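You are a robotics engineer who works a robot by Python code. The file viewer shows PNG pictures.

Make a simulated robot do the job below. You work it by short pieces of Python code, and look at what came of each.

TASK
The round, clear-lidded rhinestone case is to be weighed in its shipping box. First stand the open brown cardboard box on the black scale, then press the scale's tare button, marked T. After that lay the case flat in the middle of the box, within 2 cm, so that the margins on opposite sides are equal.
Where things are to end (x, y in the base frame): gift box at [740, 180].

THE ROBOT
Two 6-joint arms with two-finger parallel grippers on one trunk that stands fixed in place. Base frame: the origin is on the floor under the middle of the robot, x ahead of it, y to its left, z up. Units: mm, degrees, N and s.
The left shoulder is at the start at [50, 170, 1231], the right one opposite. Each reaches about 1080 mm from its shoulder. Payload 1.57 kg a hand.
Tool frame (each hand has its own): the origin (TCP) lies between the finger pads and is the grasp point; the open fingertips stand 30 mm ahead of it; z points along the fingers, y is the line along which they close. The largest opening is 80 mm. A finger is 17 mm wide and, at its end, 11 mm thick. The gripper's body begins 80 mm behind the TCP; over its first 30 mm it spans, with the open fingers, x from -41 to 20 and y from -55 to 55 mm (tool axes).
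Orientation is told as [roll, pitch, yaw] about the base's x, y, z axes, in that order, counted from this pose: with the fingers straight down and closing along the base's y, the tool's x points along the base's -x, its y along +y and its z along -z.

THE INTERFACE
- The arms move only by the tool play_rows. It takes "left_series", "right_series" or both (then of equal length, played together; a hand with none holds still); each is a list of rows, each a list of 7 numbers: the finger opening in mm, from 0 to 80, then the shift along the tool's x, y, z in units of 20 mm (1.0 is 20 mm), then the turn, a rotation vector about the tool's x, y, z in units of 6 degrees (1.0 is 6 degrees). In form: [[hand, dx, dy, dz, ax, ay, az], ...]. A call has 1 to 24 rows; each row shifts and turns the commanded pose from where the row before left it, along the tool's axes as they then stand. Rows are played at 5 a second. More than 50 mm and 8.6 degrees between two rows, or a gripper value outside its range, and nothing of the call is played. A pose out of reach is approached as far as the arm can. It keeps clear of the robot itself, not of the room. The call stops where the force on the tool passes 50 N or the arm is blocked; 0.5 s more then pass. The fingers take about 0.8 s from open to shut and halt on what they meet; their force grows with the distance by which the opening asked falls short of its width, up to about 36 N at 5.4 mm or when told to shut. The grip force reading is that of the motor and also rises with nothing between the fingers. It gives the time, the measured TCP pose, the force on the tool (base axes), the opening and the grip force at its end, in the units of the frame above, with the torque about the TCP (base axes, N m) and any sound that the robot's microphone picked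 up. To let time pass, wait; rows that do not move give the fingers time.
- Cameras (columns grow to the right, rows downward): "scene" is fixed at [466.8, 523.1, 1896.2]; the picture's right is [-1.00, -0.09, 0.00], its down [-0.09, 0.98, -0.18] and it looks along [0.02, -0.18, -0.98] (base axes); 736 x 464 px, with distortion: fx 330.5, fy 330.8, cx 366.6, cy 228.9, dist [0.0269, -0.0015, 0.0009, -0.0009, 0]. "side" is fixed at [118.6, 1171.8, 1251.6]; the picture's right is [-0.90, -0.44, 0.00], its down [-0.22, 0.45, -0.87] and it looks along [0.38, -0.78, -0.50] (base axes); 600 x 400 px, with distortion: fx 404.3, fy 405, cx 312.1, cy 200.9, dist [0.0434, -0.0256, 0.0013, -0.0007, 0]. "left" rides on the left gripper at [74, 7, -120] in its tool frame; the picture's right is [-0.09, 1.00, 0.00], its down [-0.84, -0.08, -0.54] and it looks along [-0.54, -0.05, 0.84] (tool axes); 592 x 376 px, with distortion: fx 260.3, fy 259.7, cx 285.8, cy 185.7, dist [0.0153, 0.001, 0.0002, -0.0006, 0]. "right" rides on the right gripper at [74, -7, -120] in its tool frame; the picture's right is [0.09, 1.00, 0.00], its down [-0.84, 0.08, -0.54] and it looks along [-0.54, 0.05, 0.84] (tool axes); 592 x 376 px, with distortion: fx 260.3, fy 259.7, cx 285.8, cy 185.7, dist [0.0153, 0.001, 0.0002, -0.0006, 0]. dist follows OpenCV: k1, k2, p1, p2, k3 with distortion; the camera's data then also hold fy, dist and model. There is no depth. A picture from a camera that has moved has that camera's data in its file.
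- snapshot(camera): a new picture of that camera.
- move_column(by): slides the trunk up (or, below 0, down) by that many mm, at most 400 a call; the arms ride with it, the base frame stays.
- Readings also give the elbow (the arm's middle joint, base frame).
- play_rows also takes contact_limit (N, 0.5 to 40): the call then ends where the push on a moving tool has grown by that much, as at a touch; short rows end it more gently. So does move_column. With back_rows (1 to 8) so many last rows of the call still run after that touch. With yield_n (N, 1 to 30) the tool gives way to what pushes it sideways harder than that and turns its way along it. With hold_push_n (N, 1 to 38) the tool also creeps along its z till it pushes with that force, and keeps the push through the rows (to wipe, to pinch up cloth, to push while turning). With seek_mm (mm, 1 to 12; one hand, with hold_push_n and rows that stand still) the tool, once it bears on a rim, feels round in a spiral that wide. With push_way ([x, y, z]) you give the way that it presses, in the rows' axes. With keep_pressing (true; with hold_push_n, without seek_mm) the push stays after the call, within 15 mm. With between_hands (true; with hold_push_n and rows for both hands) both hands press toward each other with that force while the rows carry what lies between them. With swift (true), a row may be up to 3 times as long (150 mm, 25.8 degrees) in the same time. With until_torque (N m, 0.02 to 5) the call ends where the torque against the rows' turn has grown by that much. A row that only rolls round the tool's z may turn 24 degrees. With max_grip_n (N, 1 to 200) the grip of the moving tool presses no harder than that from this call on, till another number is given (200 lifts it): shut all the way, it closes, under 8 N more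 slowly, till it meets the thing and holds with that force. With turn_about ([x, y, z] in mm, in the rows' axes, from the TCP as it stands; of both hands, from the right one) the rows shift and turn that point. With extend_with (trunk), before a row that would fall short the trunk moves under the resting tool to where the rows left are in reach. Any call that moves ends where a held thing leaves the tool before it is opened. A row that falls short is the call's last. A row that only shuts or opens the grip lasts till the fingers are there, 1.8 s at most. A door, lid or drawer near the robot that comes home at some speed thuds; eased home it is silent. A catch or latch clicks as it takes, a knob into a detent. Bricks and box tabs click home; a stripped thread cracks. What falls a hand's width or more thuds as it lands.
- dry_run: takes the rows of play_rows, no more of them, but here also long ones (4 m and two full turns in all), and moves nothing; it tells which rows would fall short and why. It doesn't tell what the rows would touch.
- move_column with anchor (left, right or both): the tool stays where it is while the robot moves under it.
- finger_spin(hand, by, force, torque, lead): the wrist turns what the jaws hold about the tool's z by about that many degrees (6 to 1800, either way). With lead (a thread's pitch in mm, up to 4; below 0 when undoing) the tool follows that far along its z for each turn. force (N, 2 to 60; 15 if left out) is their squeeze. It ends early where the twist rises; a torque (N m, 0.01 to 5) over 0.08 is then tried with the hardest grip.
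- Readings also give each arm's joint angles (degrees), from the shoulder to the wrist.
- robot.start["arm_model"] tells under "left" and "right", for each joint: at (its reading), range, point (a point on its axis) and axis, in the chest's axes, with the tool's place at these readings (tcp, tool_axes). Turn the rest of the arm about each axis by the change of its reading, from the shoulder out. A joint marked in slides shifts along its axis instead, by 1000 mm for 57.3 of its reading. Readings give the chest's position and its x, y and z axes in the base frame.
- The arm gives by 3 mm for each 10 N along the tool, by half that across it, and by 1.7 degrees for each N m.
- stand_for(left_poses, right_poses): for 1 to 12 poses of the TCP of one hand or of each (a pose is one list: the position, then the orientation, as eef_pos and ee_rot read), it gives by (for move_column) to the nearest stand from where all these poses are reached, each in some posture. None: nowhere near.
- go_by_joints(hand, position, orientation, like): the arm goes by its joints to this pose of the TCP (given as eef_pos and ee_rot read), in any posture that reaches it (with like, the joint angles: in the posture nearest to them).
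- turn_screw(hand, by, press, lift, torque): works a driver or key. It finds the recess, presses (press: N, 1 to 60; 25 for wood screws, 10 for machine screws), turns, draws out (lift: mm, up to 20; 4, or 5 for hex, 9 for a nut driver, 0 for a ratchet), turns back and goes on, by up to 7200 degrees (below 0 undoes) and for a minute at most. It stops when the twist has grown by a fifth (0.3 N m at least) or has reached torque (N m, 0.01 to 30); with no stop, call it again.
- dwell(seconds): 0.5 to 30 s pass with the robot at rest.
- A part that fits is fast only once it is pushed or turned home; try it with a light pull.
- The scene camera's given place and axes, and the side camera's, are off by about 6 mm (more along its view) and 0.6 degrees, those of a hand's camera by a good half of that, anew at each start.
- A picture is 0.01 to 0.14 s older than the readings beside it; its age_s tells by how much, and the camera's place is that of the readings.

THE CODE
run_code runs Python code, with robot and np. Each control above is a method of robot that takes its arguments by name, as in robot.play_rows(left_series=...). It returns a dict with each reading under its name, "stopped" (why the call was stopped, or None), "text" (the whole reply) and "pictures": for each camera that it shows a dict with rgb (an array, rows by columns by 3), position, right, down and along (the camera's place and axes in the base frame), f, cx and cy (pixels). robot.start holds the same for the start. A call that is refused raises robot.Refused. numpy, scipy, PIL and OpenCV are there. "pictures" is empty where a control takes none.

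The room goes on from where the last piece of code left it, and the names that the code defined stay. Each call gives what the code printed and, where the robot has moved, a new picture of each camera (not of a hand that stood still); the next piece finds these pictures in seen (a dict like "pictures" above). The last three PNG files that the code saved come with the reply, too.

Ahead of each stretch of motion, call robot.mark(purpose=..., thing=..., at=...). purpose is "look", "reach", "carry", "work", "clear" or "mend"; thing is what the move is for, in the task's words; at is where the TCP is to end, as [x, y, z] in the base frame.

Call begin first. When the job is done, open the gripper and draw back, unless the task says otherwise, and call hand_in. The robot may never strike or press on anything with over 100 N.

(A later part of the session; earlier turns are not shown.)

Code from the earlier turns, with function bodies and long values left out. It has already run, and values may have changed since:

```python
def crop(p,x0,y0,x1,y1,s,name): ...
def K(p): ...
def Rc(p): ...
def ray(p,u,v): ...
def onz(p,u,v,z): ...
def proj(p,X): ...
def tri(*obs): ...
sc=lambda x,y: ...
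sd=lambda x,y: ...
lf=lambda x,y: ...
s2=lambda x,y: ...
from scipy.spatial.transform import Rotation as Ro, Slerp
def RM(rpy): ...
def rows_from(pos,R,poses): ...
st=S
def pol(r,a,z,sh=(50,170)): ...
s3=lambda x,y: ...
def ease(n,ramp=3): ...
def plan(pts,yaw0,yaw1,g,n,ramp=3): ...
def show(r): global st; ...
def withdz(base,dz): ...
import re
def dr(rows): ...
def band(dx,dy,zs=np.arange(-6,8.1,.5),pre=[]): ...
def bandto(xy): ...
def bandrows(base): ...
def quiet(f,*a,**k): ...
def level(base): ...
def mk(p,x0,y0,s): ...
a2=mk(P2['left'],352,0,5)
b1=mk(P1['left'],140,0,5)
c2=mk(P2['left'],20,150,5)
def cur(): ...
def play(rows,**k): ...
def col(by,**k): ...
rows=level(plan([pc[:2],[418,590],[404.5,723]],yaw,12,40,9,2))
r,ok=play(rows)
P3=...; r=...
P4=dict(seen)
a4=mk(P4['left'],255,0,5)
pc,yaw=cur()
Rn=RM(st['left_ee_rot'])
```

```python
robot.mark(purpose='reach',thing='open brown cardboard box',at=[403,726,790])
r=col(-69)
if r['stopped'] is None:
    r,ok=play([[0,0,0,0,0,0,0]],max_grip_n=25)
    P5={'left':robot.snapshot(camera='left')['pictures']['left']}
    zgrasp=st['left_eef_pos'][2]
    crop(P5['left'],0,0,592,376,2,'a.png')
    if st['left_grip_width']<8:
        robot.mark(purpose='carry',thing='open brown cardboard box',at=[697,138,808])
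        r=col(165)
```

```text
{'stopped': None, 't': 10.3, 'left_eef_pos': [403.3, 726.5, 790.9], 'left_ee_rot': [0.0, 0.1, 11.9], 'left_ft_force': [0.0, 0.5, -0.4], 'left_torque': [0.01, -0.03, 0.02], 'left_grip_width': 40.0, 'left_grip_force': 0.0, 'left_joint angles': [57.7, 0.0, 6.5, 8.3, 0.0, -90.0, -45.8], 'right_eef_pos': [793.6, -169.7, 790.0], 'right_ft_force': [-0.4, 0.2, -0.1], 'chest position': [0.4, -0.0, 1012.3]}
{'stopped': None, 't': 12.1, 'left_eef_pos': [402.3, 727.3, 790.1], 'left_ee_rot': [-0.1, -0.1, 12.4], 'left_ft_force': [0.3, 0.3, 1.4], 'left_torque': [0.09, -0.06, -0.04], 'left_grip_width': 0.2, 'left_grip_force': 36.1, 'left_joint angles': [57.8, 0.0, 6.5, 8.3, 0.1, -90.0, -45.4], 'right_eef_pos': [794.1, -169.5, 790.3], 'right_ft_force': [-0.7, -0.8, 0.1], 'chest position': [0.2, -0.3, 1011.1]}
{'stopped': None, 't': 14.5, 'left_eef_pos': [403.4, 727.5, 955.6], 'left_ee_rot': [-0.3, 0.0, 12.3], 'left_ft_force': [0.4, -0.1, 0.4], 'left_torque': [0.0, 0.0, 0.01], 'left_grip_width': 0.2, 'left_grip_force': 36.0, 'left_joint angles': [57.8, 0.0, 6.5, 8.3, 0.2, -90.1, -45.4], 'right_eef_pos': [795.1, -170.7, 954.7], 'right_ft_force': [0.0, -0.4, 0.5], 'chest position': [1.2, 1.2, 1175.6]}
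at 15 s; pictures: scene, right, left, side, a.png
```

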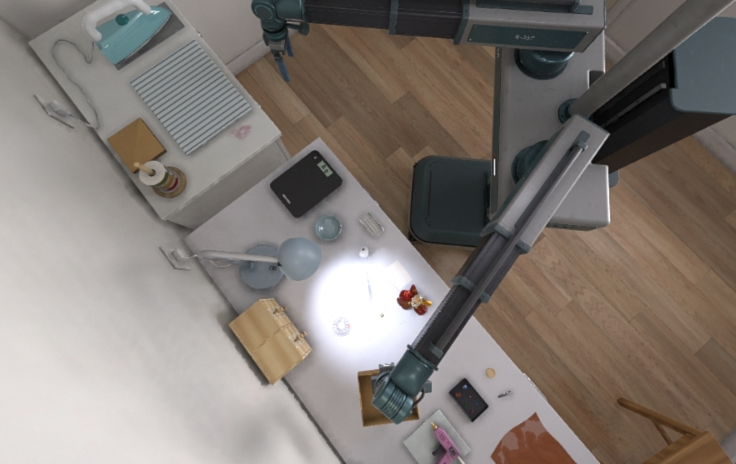

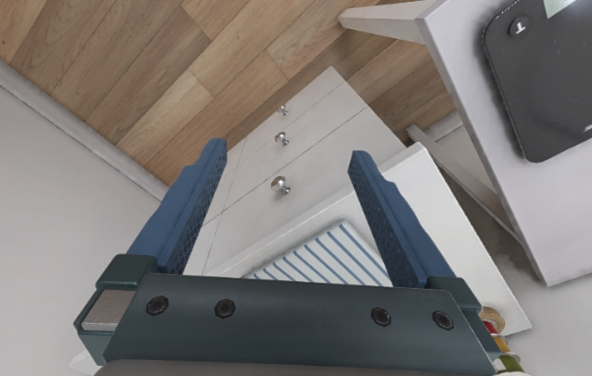

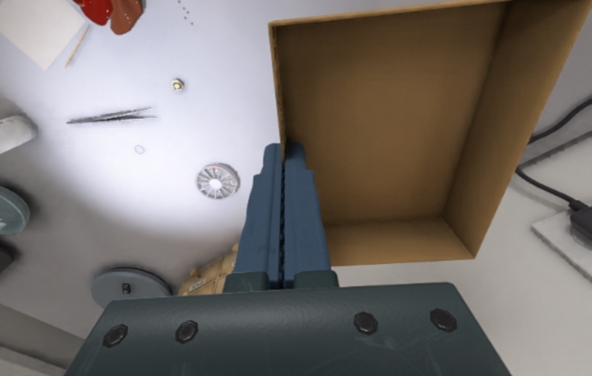

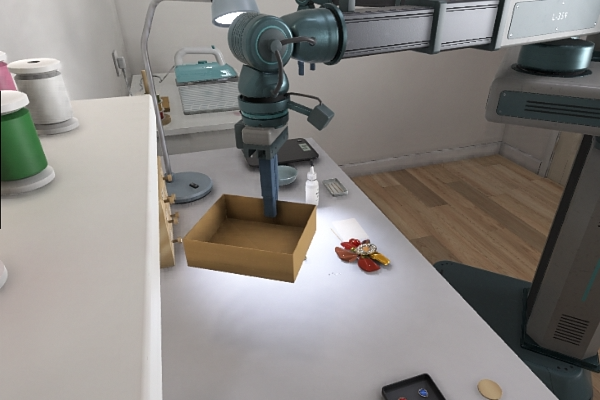

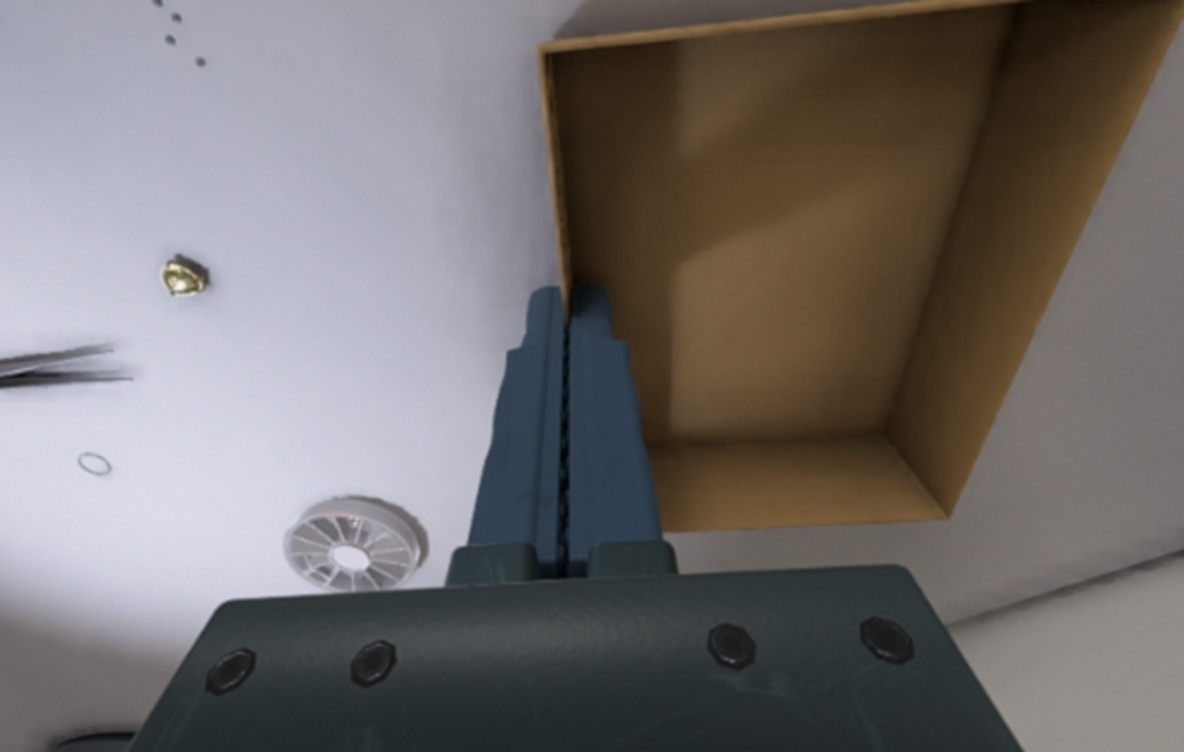

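```python
P6=dict(seen)
pc,yaw=cur();Rn=RM(st['left_ee_rot'])
zr=pc[2]-2
A_=onz(P6['left'],268.7,21.5,zr);B_=onz(P6['left'],475,259,zr);D_=onz(P6['left'],480,0.5,zr);E_=onz(P6['left'],591,8,zr)
print(A_,B_,np.linalg.norm(A_-B_),np.degrees(np.arctan2(*(D_-A_)[1::-1])),np.degrees(np.arctan2(*(B_-E_)[1::-1])))
ct=Rn.T@((A_+B_)/2-pc);print('centre in tool',ct)
print('case',tri((P6['left'],215.5,183.5),a2(212,781),(P5['left'],175,278.5)))
yaw1=-45.5
tgt=np.array([740.5,179.5])-(RM([0,0,yaw1])@ct)[:2];print(tgt)
assert abs(ct[1]-60)<5 and abs(ct[0])<6
rows=level(plan([pc[:2],[422,545],[478,372],[580,245],tgt],yaw,yaw1,0,22))
robot.mark(purpose='carry',thing='open brown cardboard box',at=[float(tgt[0]),float(tgt[1]),808])
r,ok=play(rows)
```

```text
[332.71079992 713.01829733 953.6       ] [450.10721263 861.77176918 953.6       ] 189.49805567825305 101.54075892489449 11.82409541607177
centre in tool [-1.04371472 61.08425793  1.68018807]
case (array([547.5, 640.8, 751.1]), [1.0, 0.7, 0.6])
[696.20007628 137.42990771]
len 688 maxstep 36.2 maxturn 3.0 lampdist 168 rmin 473
row 1 band -2.0 0.75
row 13 band 1.75 3.75
{'stopped': None, 't': 17.4, 'left_eef_pos': [486.6, 357.6, 955.4], 'left_ee_rot': [-0.1, 0.4, -19.5], 'left_ft_force': [-0.6, -0.4, -0.8], 'left_torque': [0.01, 0.01, 0.02], 'left_grip_width': 0.2, 'left_grip_force': 35.8, 'left_joint angles': [23.2, 0.0, 1.3, 2.9, -0.1, -90.2, -42.7], 'right_eef_pos': [794.9, -171.1, 954.7], 'right_ft_force': [0.2, 0.0, 0.1], 'chest position': [1.0, 1.6, 1175.8]}
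["left hand out of reach, approached as far as the arm can: row 13 (row 13: the arm can't take that pose from this posture; short by 33.0 mm and 3.0 degrees)"]
at 17 s; pictures: scene, left, side
```

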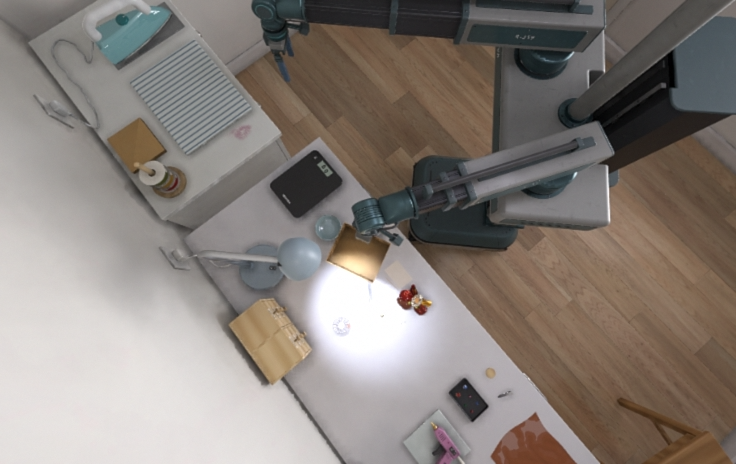

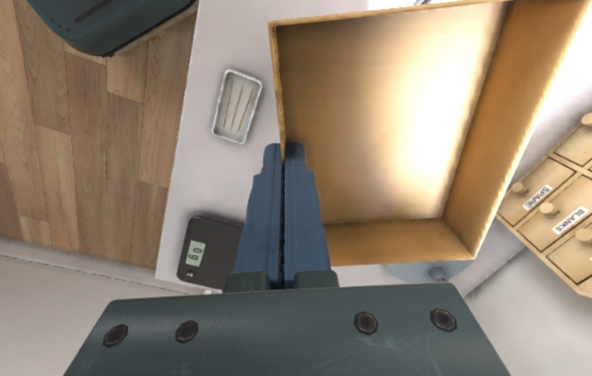

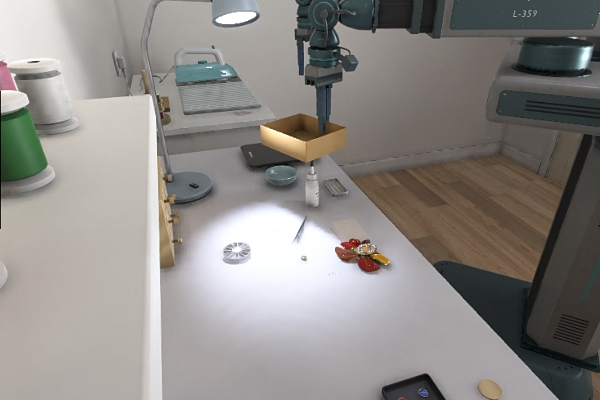

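```python
def merge(rows,k):
    out=[]
    for i in range(0,len(rows),k):
        p=np.zeros(3);R=np.eye(3)
        for x in rows[i:i+k]:
            p=p+R@np.array(x[1:4]);R=R@Ro.from_rotvec(np.radians(np.array(x[4:])*6)).as_matrix()
        out.append([x[0],*p.tolist(),*(np.degrees(Ro.from_matrix(R).as_rotvec())/6).tolist()])
    return out
def bestrun(ok):
    runs=[];i=0
    while i<len(ok):
        if ok[i]:
            j=i
            while j+1<len(ok) and ok[j+1]: j+=1
            runs.append((j-i,i,j)); i=j
        i+=1
    return max(runs) if runs else (-1,0,0)
def level(base):
    offs=np.arange(-4.5,4.6,.25)
    def mk_(off,dz):
        rows=withdz(base,dz); rows[0][3]+=float(off)/20; return rows
    L=20*np.linalg.norm(np.array(base)[:,1:3],axis=1).sum()
    res=[]
    for dz in ((0,) if L<60 else np.arange(-4,4.1,1)):
        ok=[]
        for o in offs:
            t=mk_(o,dz); t=t[:1]+merge(t[1:],max(1,int(np.ceil((len(t)-1)/4))))
            ok.append(dr(t)=='ok')
        w,i,j=bestrun(ok);res.append((w,float(dz),float(offs[i]),float(offs[j])))
    wb=max(x[0] for x in res);assert wb>=0
    best=[x for x in res if x[0]==wb];b=best[len(best)//2];print(res,'->',b)
    return mk_((b[2]+b[3])/2,b[1])
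pc,yaw=cur()
rows=level(plan([pc[:2],[585,245],tgt],yaw,yaw1,0,11,2))
robot.mark(purpose='carry',thing='open brown cardboard box',at=[float(tgt[0]),float(tgt[1]),808])
r,ok=play(rows)
if ok: r=col(822-st['left_eef_pos'][2])
```

```text
len 304 maxstep 33.8 maxturn 2.9 lampdist 172 rmin 475
[(-1, -4.0, -4.5, -4.5), (2, -3.0, 3.5, 4.0), (6, -2.0, 2.5, 4.0), (9, -1.0, 1.5, 3.75), (13, 0.0, 0.5, 3.75), (13, 1.0, 0.0, 3.25), (12, 2.0, -0.25, 2.75), (10, 3.0, -0.5, 2.0), (7, 4.0, -0.5, 1.25)] -> (13, 1.0, 0.0, 3.25)
{'stopped': None, 't': 18.6, 'left_eef_pos': [530.1, 307.5, 955.2], 'left_ee_rot': [-0.2, 0.2, -25.3], 'left_ft_force': [-0.1, -0.2, -0.1], 'left_torque': [-0.05, 0.01, 0.01], 'left_grip_width': 0.2, 'left_grip_force': 35.9, 'left_joint angles': [16.0, 0.0, 2.0, 3.7, 0.0, -90.1, -41.4], 'right_eef_pos': [794.8, -171.1, 954.7], 'right_ft_force': [0.5, 0.6, -0.3], 'chest position': [1.1, 1.5, 1175.8]}
["left hand out of reach, approached as far as the arm can: row 4 (row 4: the arm can't take that pose from this posture; short by 34.0 mm and 3.0 degrees)"]
at 19 s; pictures: scene, left, side
```

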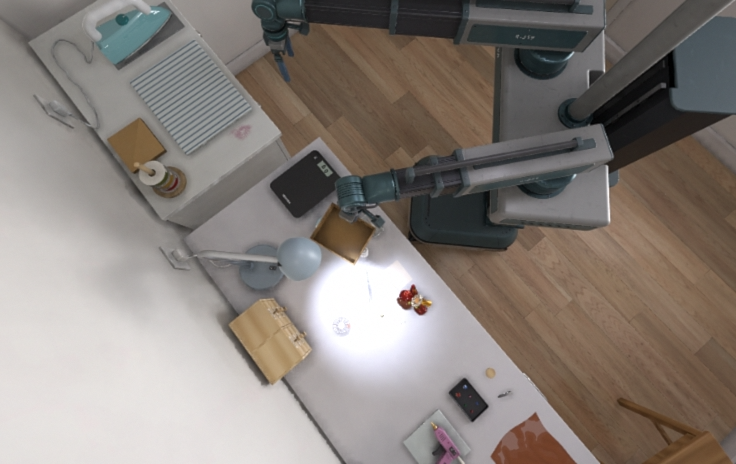

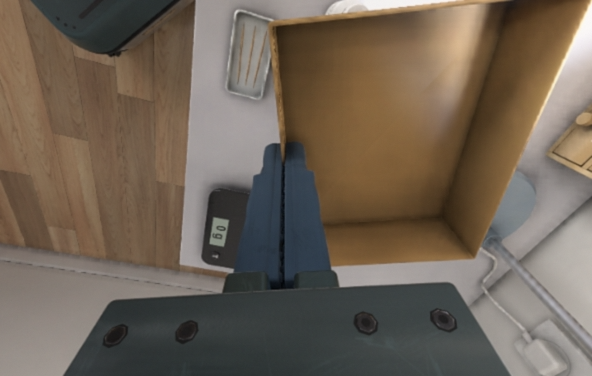

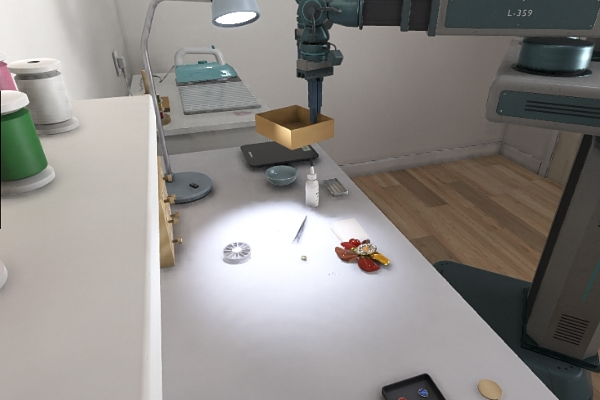

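```python
print(r['text'])
def short(rows):
    t=robot.dry_run(left_series=rows)['text']; m=re.search(r'\(row (\d+):.*short by ([\d.]+)',t)
    return (int(m.group(1)),float(m.group(2))) if m else None
Z=[0,0,0,0,0,0,0]
for k in (0,3,8,12,16,22):
    print(k,[short([Z]*k+[[0,0,0,z/20,0,0,0]]) for z in (20,20.25,20.5,20.75,-20,-20.25,-20.5,-20.75)])
for z in np.arange(-6,6.1,1): print(z,short([[0,0,0,z/20,0,0,0]]),short([[0,0,0,z/20,0,0,0],[0,-1,0,0,0,0,0]]),short([[0,-1,0,z/20,0,0,0]]))
```

```text
t: 18.6
left_eef_pos: [530.1, 307.5, 955.2]
left_ee_rot: [-0.2, 0.2, -25.3]
left_ft_force: [-0.1, -0.2, -0.1]
left_torque: [-0.05, 0.01, 0.01]
left_grip_width: 0.2
left_grip_force: 35.9
left_joint angles: [16.0, 0.0, 2.0, 3.7, 0.0, -90.1, -41.4]
left_elbow: [431.8, 279.8, 1176.6]
left hand out of reach, approached as far as the arm can: row 4 (row 4: the arm can't take that pose from this posture; short by 34.0 mm and 3.0 degrees)
right_eef_pos: [794.8, -171.1, 954.7]
right_ee_rot: [-0.1, 0.0, 0.0]
right_ft_force: [0.5, 0.6, -0.3]
right_torque: [0.01, 0.03, -0.01]
right_grip_width: 80.1
right_grip_force: 0.1
right_joint angles: [0.0, 0.0, 8.5, 11.1, 0.0, -90.0, 0.0]
right_elbow: [692.3, -168.9, 1175.7]
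left joints allow a turn about the tool's z of: [130.0, -210.0]
trunk travel left (down, up): [-682.0, 288.0]
chest position: [1.1, 1.5, 1175.8]
chest axes: [[1.0, 0.0001, -0.0013], [-0.0001, 1.0, -0.0003], [0.0013, 0.0003, 1.0]]
0 [(1, 20.0), (1, 20.0), (1, 21.0), (1, 21.0), (1, 20.0), (1, 20.0), (1, 21.0), (1, 21.0)]
3 [(4, 21.0), (4, 21.0), (4, 21.0), (4, 21.0), (4, 20.0), (4, 20.0), (4, 20.0), (4, 20.0)]
8 [(9, 21.0), (9, 21.0), (9, 22.0), (9, 22.0), (9, 19.0), (9, 19.0), (9, 20.0), (9, 20.0)]
12 [(13, 20.0), (13, 20.0), (13, 20.0), (13, 21.0), (13, 20.0), (13, 20.0), (13, 21.0), (13, 21.0)]
16 [(17, 20.0), (17, 20.0), (17, 21.0), (17, 21.0), (17, 20.0), (17, 20.0), (17, 20.0), (17, 21.0)]
22 [(23, 20.0), (23, 20.0), (23, 21.0), (23, 21.0), (23, 20.0), (23, 20.0), (23, 21.0), (23, 21.0)]
-6.0 (1, 6.0) (1, 6.0) (1, 17.0)
-5.0 (1, 5.0) (1, 5.0) (1, 16.0)
-4.0 (1, 4.0) (1, 4.0) (1, 11.0)
-3.0 None None (1, 10.0)
-2.0 None None None
-1.0 None None None
0.0 None None None
1.0 None None None
2.0 None None None
3.0 (1, 3.0) (1, 3.0) (1, 10.0)
4.0 (1, 4.0) (1, 4.0) (1, 11.0)
5.0 (1, 5.0) (1, 5.0) (1, 11.0)
6.0 (1, 6.0) (1, 6.0) (1, 16.0)
at 19 s; pictures: scene, side
```

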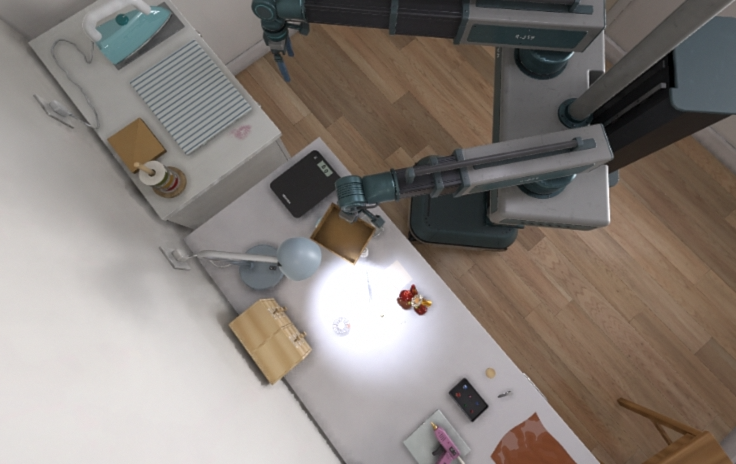

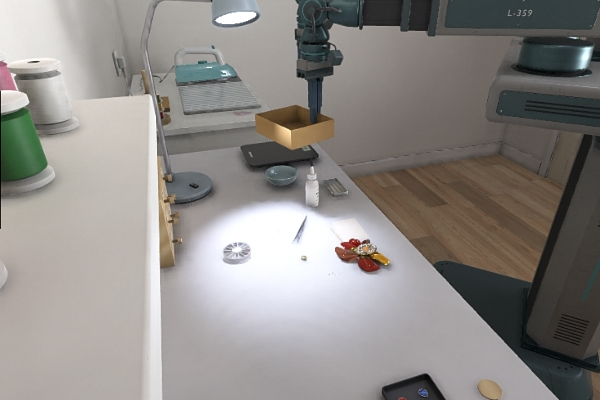

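```python
def zoff(pre,last=None):
    last=list(last or [pre[-1][0] if pre else 0,0,0,0,0,0,0])
    lo,hi=14.,27.
    for _ in range(8):
        m=(lo+hi)/2; x=list(last);x[3]+=m/20
        s=short(pre+[x])
        if s is None or s[0]!=len(pre)+1: return None
        if s[1]>20.5: hi=m
        else: lo=m
    return round(20.5-(lo+hi)/2,2)
print([zoff([Z]*k) for k in range(24)])
print([zoff([Z]*k) for k in range(24)])
for row in ([0,-.5,0,0,0,0,0],[0,0,-.5,0,0,0,0],[0,0,0,0,0,0,.5]):
    print([zoff([row]*k) for k in range(0,24)])
```

```text
[0.03, 0.23, 1.04, 0.53, 1.45, 0.74, 0.53, 0.33, 1.04, 0.33, 0.63, 0.23, -0.03, -0.53, 0.33, -1.04, 0.23, 0.03, 0.13, 1.04, -0.74, 0.63, 0.03, 0.03]
[0.03, 0.23, 1.04, 0.53, 1.45, 0.74, 0.53, 0.33, 1.04, 0.33, 0.63, 0.23, -0.03, -0.53, 0.33, -1.04, 0.23, 0.03, 0.13, 1.04, -0.74, 0.63, 0.03, 0.03]
[0.03, 0.33, 1.35, 1.24, 2.26, 2.16, 2.06, 1.65, 2.26, 1.75, 1.85, 1.55, 1.04, 0.23, 0.63, -0.43, 0.23, 0.23, 0.43, 1.35, 0.03, 0.94, 0.74, 0.53]
[0.03, 0.33, 1.35, 1.24, 2.26, 2.16, 2.06, 1.65, 2.26, 1.75, 1.85, 1.55, 1.04, 0.23, 0.63, -0.53, 0.23, 0.23, None, None, None, None, None, None]
[0.03, 0.43, 1.45, 1.24, 2.26, 1.96, 1.85, 1.55, 2.16, 1.65, 1.75, 1.45, 1.04, 0.33, 0.94, -0.23, 0.74, 0.63, 0.74, 1.65, 0.13, 1.35, 0.94, 0.84]
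at 19 s; pictures: scene, side
```

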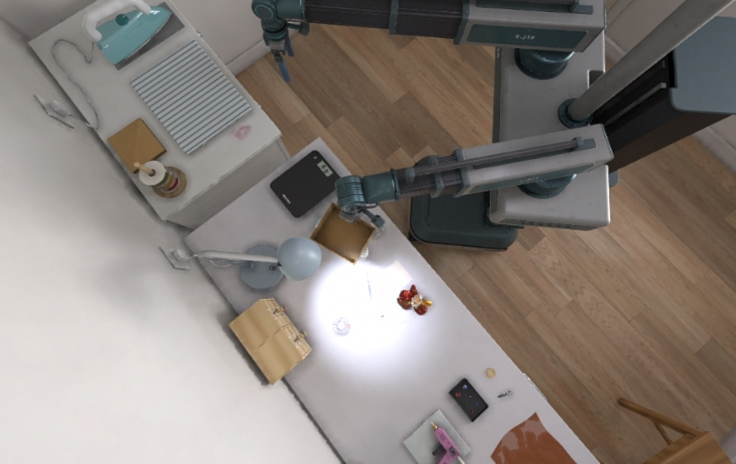

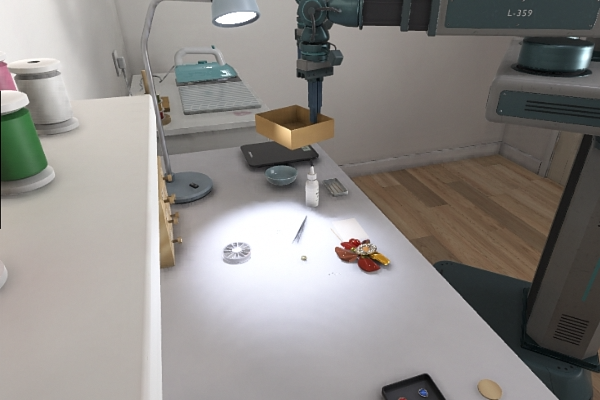

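```python
PAT=np.array([0.03, 0.33, 1.35, 1.24, 2.26, 2.16, 2.06, 1.65, 2.26, 1.75, 1.85, 1.55, 1.04, 0.23, 0.63, -0.43, 0.23, 0.23, 0.43, 1.35, 0.03, 0.94, 0.74, 0.53])
def likeq(xy,yaw):
    q=st['left_joint angles'];pc=np.array(st['left_eef_pos'])
    r0_=np.hypot(pc[0]-50,pc[1]-170);r1=np.hypot(xy[0]-50,xy[1]-170);a=np.degrees(np.arctan2(xy[1]-170,xy[0]-50))
    d=(r1-r0_)*.0573/2
    return [float(x) for x in (a,0,q[2]+d,q[3]+d,0,-90,yaw-a)]
def gj(xy,yaw):
    z=st['left_eef_pos'][2]
    for dz in (0,-1,1,-2,2):
        try:
            r=robot.go_by_joints(hand='left',position=[float(xy[0]),float(xy[1]),z+dz],orientation=[0,0,float(yaw)],like=likeq(xy,yaw));show(r);return r
        except robot.Refused as e: print(dz,e)
robot.mark(purpose='carry',thing='open brown cardboard box',at=[float(tgt[0]),float(tgt[1]),808])
r=gj(tgt,yaw1)
if r is not None and r['stopped'] is None and np.linalg.norm(cur()[0][:2]-tgt)<8:
    r=col(822-st['left_eef_pos'][2])
```

```text
{'stopped': None, 't': 20.3, 'left_eef_pos': [696.5, 139.1, 954.7], 'left_ee_rot': [0.1, 0.1, -45.3], 'left_ft_force': [0.3, 0.2, 1.0], 'left_torque': [-0.02, 0.02, 0.0], 'left_grip_width': 0.2, 'left_grip_force': 35.9, 'left_joint angles': [-2.9, 0.0, 6.3, 7.8, 0.0, -89.9, -42.4], 'right_eef_pos': [794.7, -171.1, 954.4], 'right_ft_force': [0.3, 0.2, -0.1], 'chest position': [1.4, 1.2, 1175.8]}
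{'stopped': None, 't': 22.3, 'left_eef_pos': [696.5, 137.7, 822.5], 'left_ee_rot': [0.1, 0.0, -45.3], 'left_ft_force': [-0.4, 0.2, 0.0], 'left_torque': [0.02, 0.0, 0.01], 'left_grip_width': 0.2, 'left_grip_force': 36.1, 'left_joint angles': [-2.9, 0.0, 6.3, 7.8, 0.1, -89.9, -42.3], 'right_eef_pos': [793.4, -170.0, 822.4], 'right_ft_force': [0.1, 0.3, -0.4], 'chest position': [1.6, -0.5, 1042.5]}
at 22 s; pictures: scene, right, left, side
```

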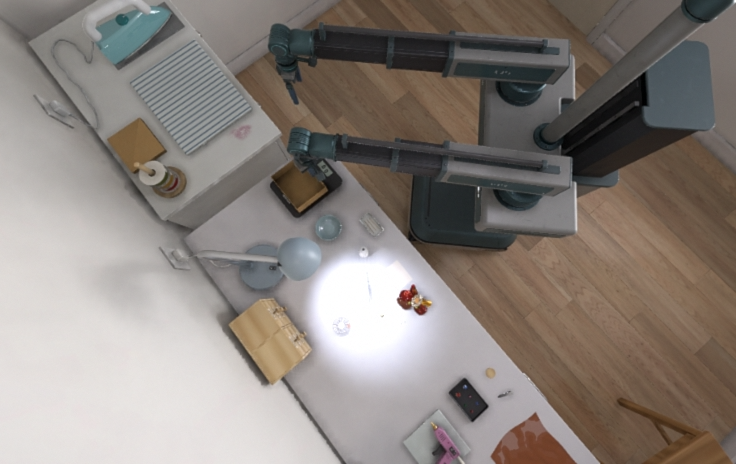

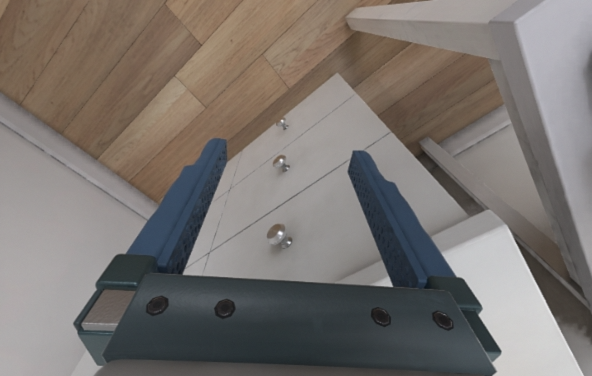

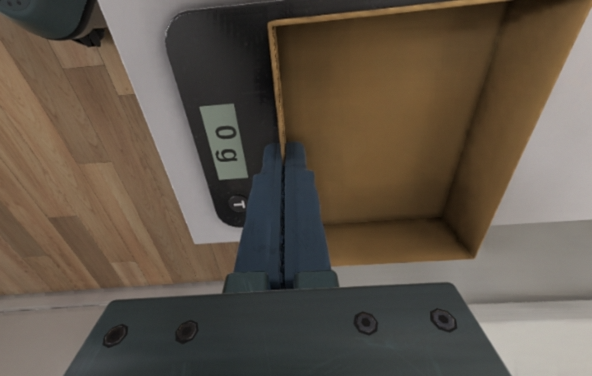

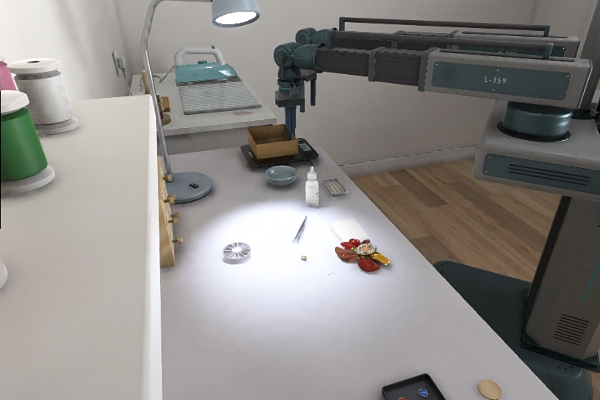

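```python
P7=dict(seen)
robot.mark(purpose='carry',thing='open brown cardboard box',at=[696,138,808])
r=col(-20,contact_limit=3)
print(r['text'])
```

```text
{'stopped': 'the force on the tool changed by as much as was asked; the commanded pose is now the measured one', 't': 24.0, 'left_eef_pos': [695.6, 138.1, 807.6], 'left_ee_rot': [0.2, 0.0, -45.3], 'left_ft_force': [1.7, -0.6, 2.1], 'left_torque': [0.0, 0.0, 0.02], 'left_grip_width': 0.2, 'left_grip_force': 35.7, 'left_joint angles': [-2.9, 0.0, 6.3, 7.8, 0.0, -89.8, -42.3], 'right_eef_pos': [794.3, -170.9, 808.0], 'right_ft_force': [0.5, -0.3, -0.2], 'chest position': [1.7, 0.4, 1028.6]}
t: 24.0
left_eef_pos: [695.6, 138.1, 807.6]
left_ee_rot: [0.2, 0.0, -45.3]
left_ft_force: [1.7, -0.6, 2.1]
left_torque: [0.0, 0.0, 0.02]
left_grip_width: 0.2
left_grip_force: 35.7
left_joint angles: [-2.9, 0.0, 6.3, 7.8, 0.0, -89.8, -42.3]
left_elbow: [595.4, 141.3, 1030.2]
right_eef_pos: [794.3, -170.9, 808.0]
right_ee_rot: [-0.1, 0.0, 0.0]
right_ft_force: [0.5, -0.3, -0.2]
right_torque: [0.01, -0.04, 0.04]
right_grip_width: 80.1
right_grip_force: 0.0
right_joint angles: [0.0, 0.0, 8.5, 11.1, 0.0, -90.1, 0.0]
right_elbow: [694.1, -172.2, 1028.6]
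trunk travel left (down, up): [-534.0, 436.0]
chest position: [1.7, 0.4, 1028.6]
chest axes: [[1.0, 0.0, -0.0015], [0.0, 1.0, 0.0001], [0.0015, -0.0001, 1.0]]
stopped: the force on the tool changed by as much as was asked; the commanded pose is now the measured one
at 24 s; pictures: scene, right, left, side
```

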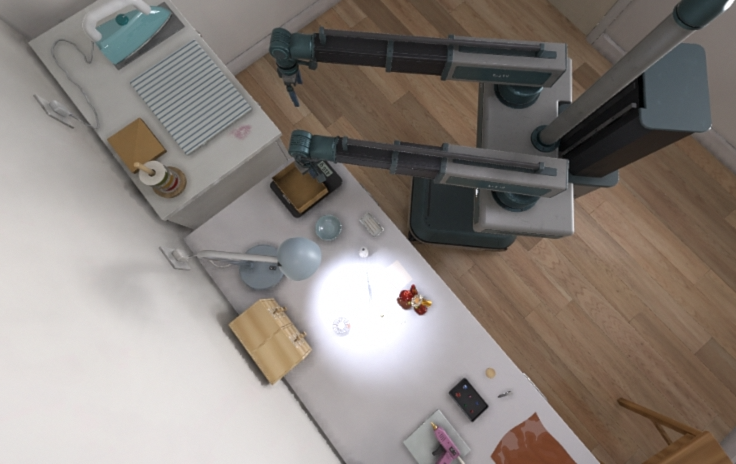

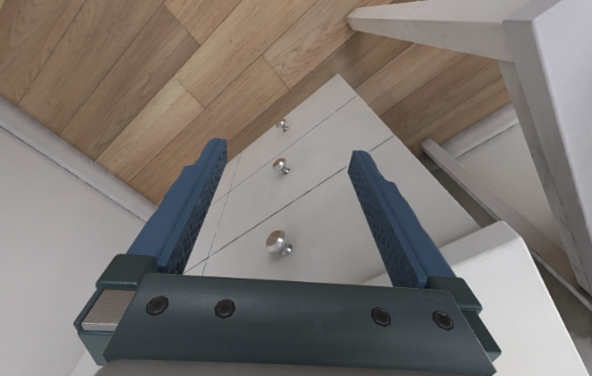

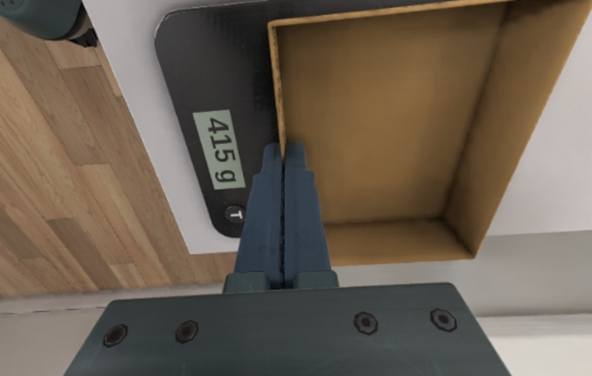

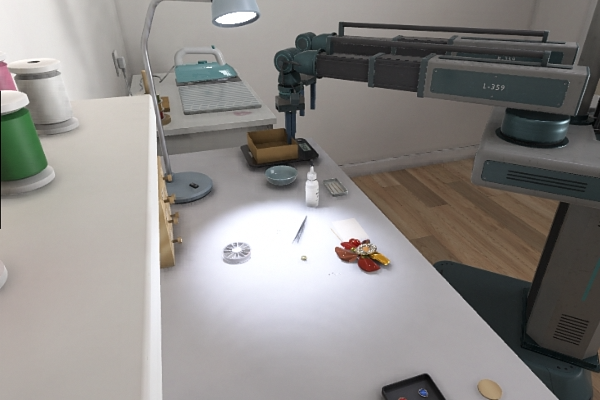

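```python
P8=dict(seen)
robot.mark(purpose='clear',thing='open brown cardboard box',at=[696,138,852])
r,ok=play([[24,0,0,0,0,0,0]])
r=col(44)
crop(P8['left'],180,170,280,250,10,'a.png')
```

```text
{'stopped': None, 't': 25.0, 'left_eef_pos': [695.1, 137.9, 807.7], 'left_ee_rot': [0.1, 0.0, -45.3], 'left_ft_force': [-0.9, 0.2, -0.5], 'left_torque': [-0.01, 0.02, 0.0], 'left_grip_width': 24.4, 'left_grip_force': 0.0, 'left_joint angles': [-2.9, 0.0, 6.3, 7.8, 0.0, -89.9, -42.3], 'right_eef_pos': [794.0, -171.0, 808.1], 'right_ft_force': [0.0, 0.5, 0.3], 'chest position': [1.7, 0.5, 1028.8]}
{'stopped': None, 't': 26.2, 'left_eef_pos': [697.1, 137.0, 851.8], 'left_ee_rot': [0.1, 0.0, -45.3], 'left_ft_force': [0.6, 0.0, 0.0], 'left_torque': [0.01, 0.01, 0.02], 'left_grip_width': 24.4, 'left_grip_force': 0.1, 'left_joint angles': [-2.9, 0.0, 6.3, 7.8, 0.0, -89.9, -42.3], 'right_eef_pos': [794.2, -171.2, 852.0], 'right_ft_force': [-1.0, 0.9, 0.1], 'chest position': [2.8, 0.6, 1072.5]}
at 26 s; pictures: scene, right, left, side, a.png
```

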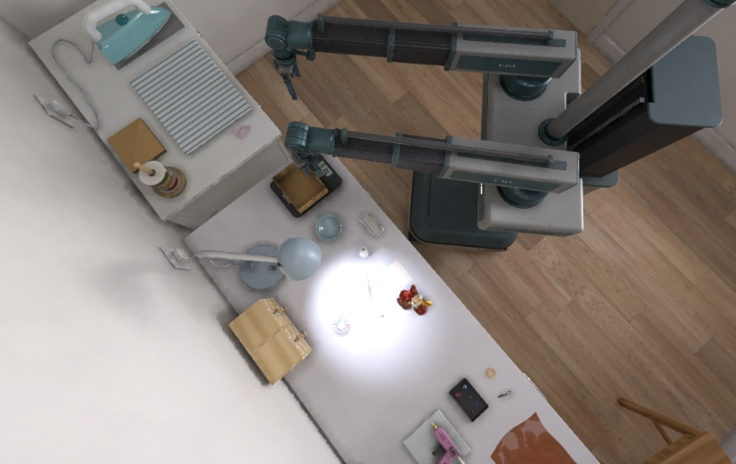

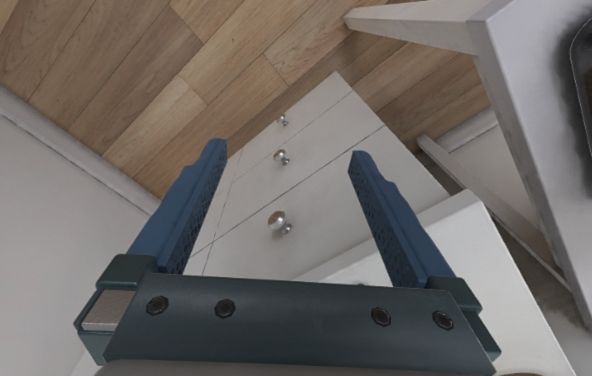

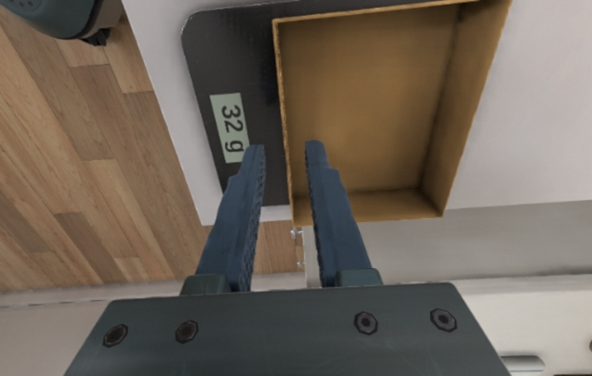

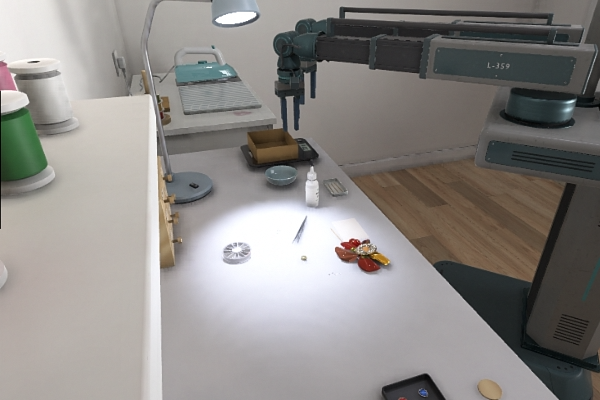

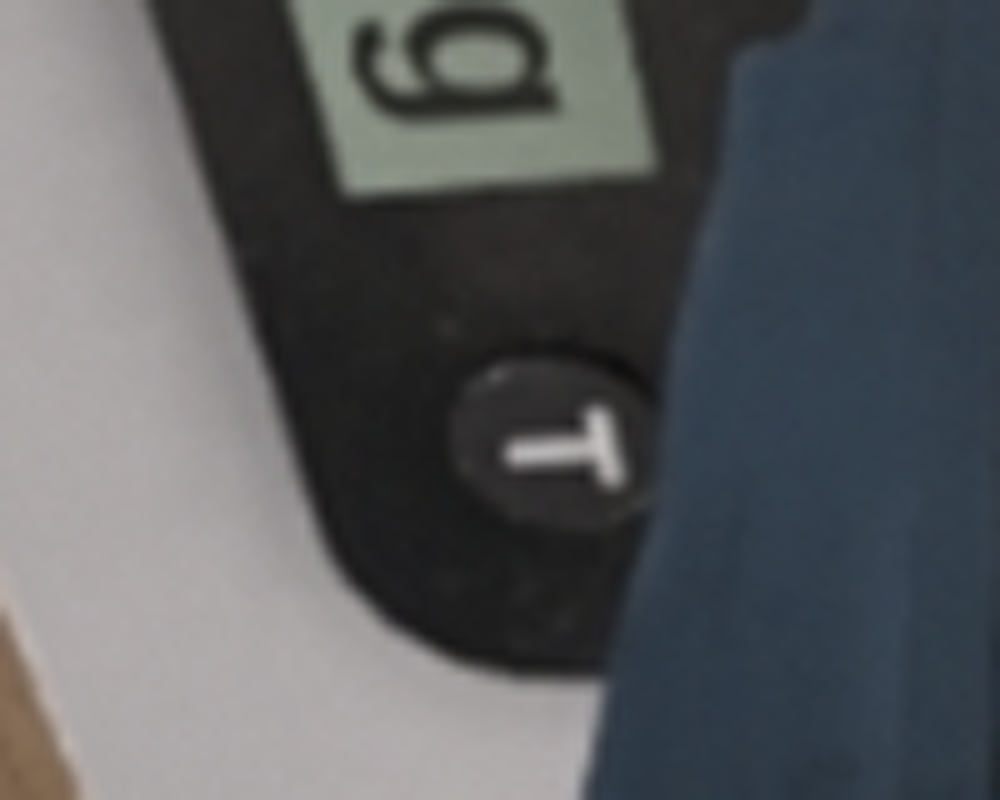

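```python
P9=dict(seen)
a8=mk(P8['left'],180,170,10)
T,res=tri(a8(560,447),b1(222,390),c2(207,362),lf(375,21));print(T,res,onz(*a8(560,447),760.5),onz(*a8(450,440),760.5))
T=onz(*a8(560,447),760.5)
assert np.linalg.norm(T[:2]-[705,63])<5
pc,yaw=cur()
rows=plan([pc[:2],(pc[:2]+T[:2])/2,T[:2]],yaw,yaw,0,3,1)
print([zoff(rows[:k]) for k in range(4)],dr(rows))
robot.mark(purpose='reach',thing='tare button T',at=[float(T[0]),float(T[1]),791])
r,ok=play(rows,max_grip_n=200)
if ok: r=col(801-st['left_eef_pos'][2])
```

```text
[704.7  62.9 760. ] [0.9, 0.5, 1.1, 0.8] [705.17902038  63.90318021 760.5       ] [697.82041382  58.80989029 760.5       ]
len 74 maxstep 36.8 maxturn 0.0 lampdist 342 rmin 648
[-0.43, -0.63, 0.03, -0.03] ok
{'stopped': None, 't': 27.9, 'left_eef_pos': [702.4, 66.7, 851.3], 'left_ee_rot': [0.1, 0.1, -45.3], 'left_ft_force': [1.4, 0.1, -0.2], 'left_torque': [0.01, 0.01, 0.01], 'left_grip_width': 0.1, 'left_grip_force': 25.5, 'left_joint angles': [-9.0, 0.0, 6.7, 8.2, 0.0, -89.9, -36.2], 'right_eef_pos': [794.1, -171.5, 852.0], 'right_ft_force': [0.3, 0.5, 0.3], 'chest position': [2.7, 0.5, 1072.5]}
{'stopped': None, 't': 29.1, 'left_eef_pos': [703.2, 66.3, 801.0], 'left_ee_rot': [0.1, 0.1, -45.3], 'left_ft_force': [0.3, 0.5, -0.8], 'left_torque': [0.01, 0.02, 0.02], 'left_grip_width': 0.1, 'left_grip_force': 26.0, 'left_joint angles': [-9.0, 0.0, 6.7, 8.2, 0.0, -89.9, -36.2], 'right_eef_pos': [793.5, -169.9, 800.6], 'right_ft_force': [0.0, -1.0, -0.3], 'chest position': [1.2, -0.6, 1022.3]}
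at 29 s; pictures: scene, right, left, side
```

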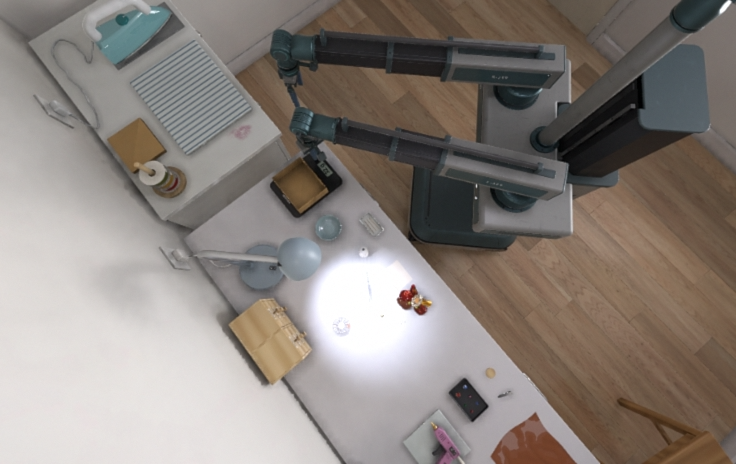

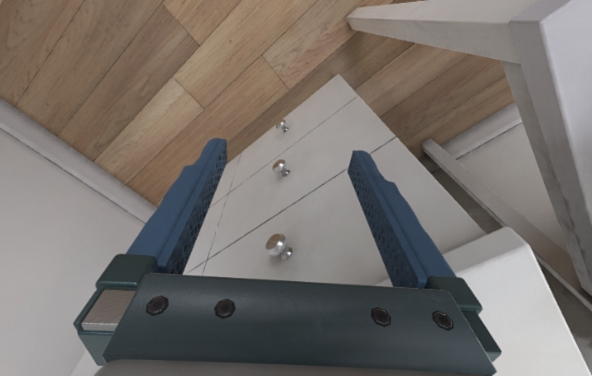

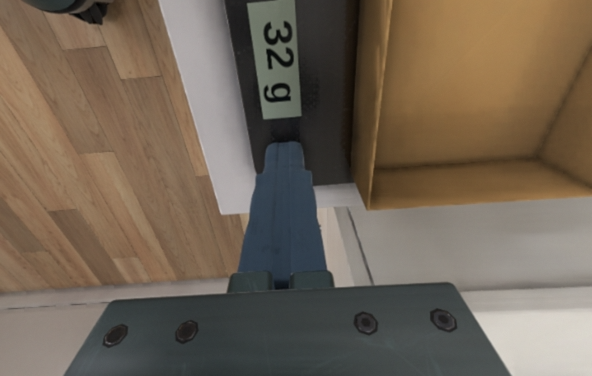

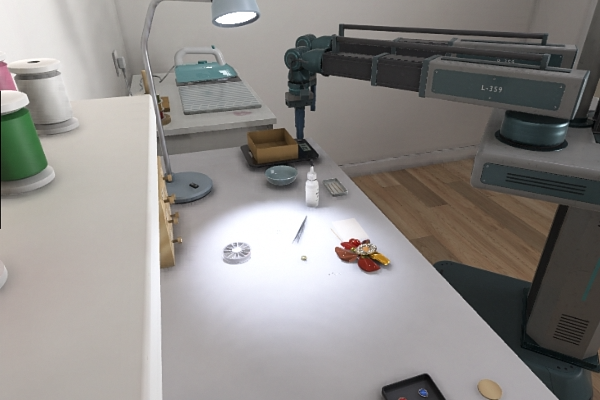

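```python
P10=dict(seen)
robot.mark(purpose='work',thing='tare button T',at=[703,66,789])
r=col(-16,contact_limit=6)
print(r['text'])
robot.mark(purpose='clear',thing='tare button T',at=[703,66,830])
r=col(40)
```

```text
{'stopped': 'the force on the tool changed by as much as was asked; the commanded pose is now the measured one', 't': 30.8, 'left_eef_pos': [702.9, 66.3, 787.8], 'left_ee_rot': [0.2, 0.0, -45.3], 'left_ft_force': [0.8, 0.8, 7.8], 'left_torque': [0.0, -0.06, 0.01], 'left_grip_width': 0.1, 'left_grip_force': 26.0, 'left_joint angles': [-9.0, 0.0, 6.7, 8.2, 0.0, -89.8, -36.2], 'right_eef_pos': [793.7, -170.1, 788.3], 'right_ft_force': [-0.5, 0.3, -0.3], 'chest position': [1.3, 0.2, 1009.0]}
['heard: click']
t: 30.8
left_eef_pos: [702.9, 66.3, 787.8]
left_ee_rot: [0.2, 0.0, -45.3]
left_ft_force: [0.8, 0.8, 7.8]
left_torque: [0.0, -0.06, 0.01]
left_grip_width: 0.1
left_grip_force: 26.0
left_joint angles: [-9.0, 0.0, 6.7, 8.2, 0.0, -89.8, -36.2]
left_elbow: [603.5, 82.4, 1010.4]
right_eef_pos: [793.7, -170.1, 788.3]
right_ee_rot: [-0.1, 0.0, 0.0]
right_ft_force: [-0.5, 0.3, -0.3]
right_torque: [0.0, -0.05, 0.01]
right_grip_width: 80.1
right_grip_force: 0.0
right_joint angles: [0.0, 0.0, 8.5, 11.1, 0.0, -90.1, 0.0]
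right_elbow: [691.8, -167.3, 1009.2]
trunk travel left (down, up): [-515.0, 455.0]
chest position: [1.3, 0.2, 1009.0]
chest axes: [[1.0, 0.0, -0.0011], [0.0, 1.0, 0.0002], [0.0011, -0.0002, 1.0]]
heard: click
stopped: the force on the tool changed by as much as was asked; the commanded pose is now the measured one
{'stopped': None, 't': 31.9, 'left_eef_pos': [703.2, 65.3, 827.0], 'left_ee_rot': [0.1, 0.1, -45.3], 'left_ft_force': [0.3, -0.1, -0.2], 'left_torque': [0.01, -0.03, -0.01], 'left_grip_width': 0.1, 'left_grip_force': 26.1, 'left_joint angles': [-9.1, 0.0, 6.7, 8.2, 0.0, -89.9, -36.2], 'right_eef_pos': [792.9, -170.2, 827.3], 'right_ft_force': [-0.1, -0.2, -0.5], 'chest position': [1.3, -0.6, 1048.5]}
at 32 s; pictures: scene, right, left, side
```

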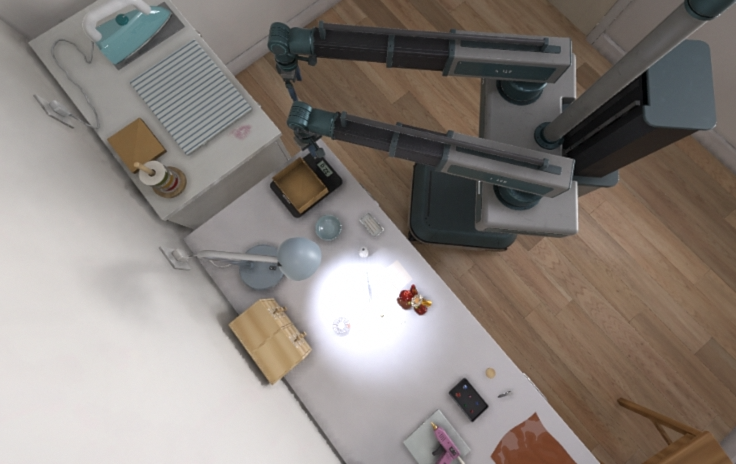

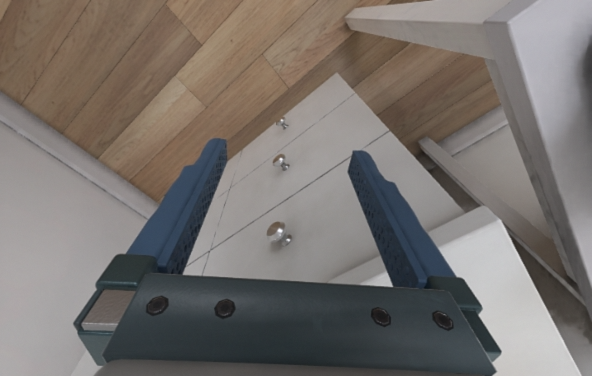

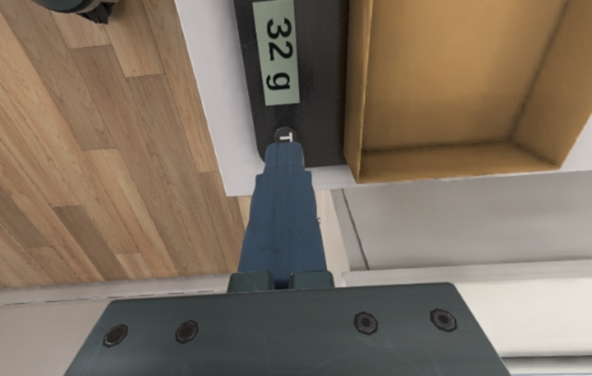

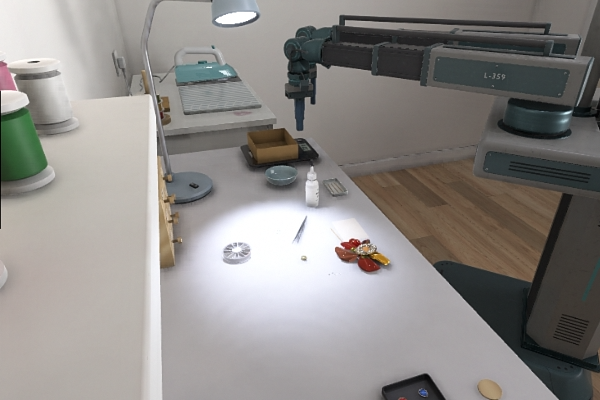

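```python
r=robot.dwell(seconds=1.5);show(r);print([l for l in r['text'].split('\n') if 'heard' in l])
p=robot.snapshot(camera='left')['pictures']['left']
crop(p,180,0,592,220,2,'a.png')
crop(P5['left'],130,235,230,305,10,'b.png')
crop(P6['left'],180,150,260,215,12,'c.png')
```

```text
{'stopped': None, 't': 33.4, 'left_eef_pos': [703.1, 65.4, 827.1], 'left_ee_rot': [0.1, 0.1, -45.3], 'left_ft_force': [-0.1, 0.1, 0.2], 'left_torque': [-0.02, -0.01, -0.01], 'left_grip_width': 0.1, 'left_grip_force': 26.3, 'left_joint angles': [-9.1, 0.0, 6.7, 8.2, 0.0, -89.9, -36.2], 'right_eef_pos': [792.9, -170.2, 827.4], 'right_ft_force': [0.2, 0.1, -0.4], 'chest position': [1.2, -0.6, 1048.5]}
[]
at 33 s; pictures: scene, side, a.png, b.png, c.png
```

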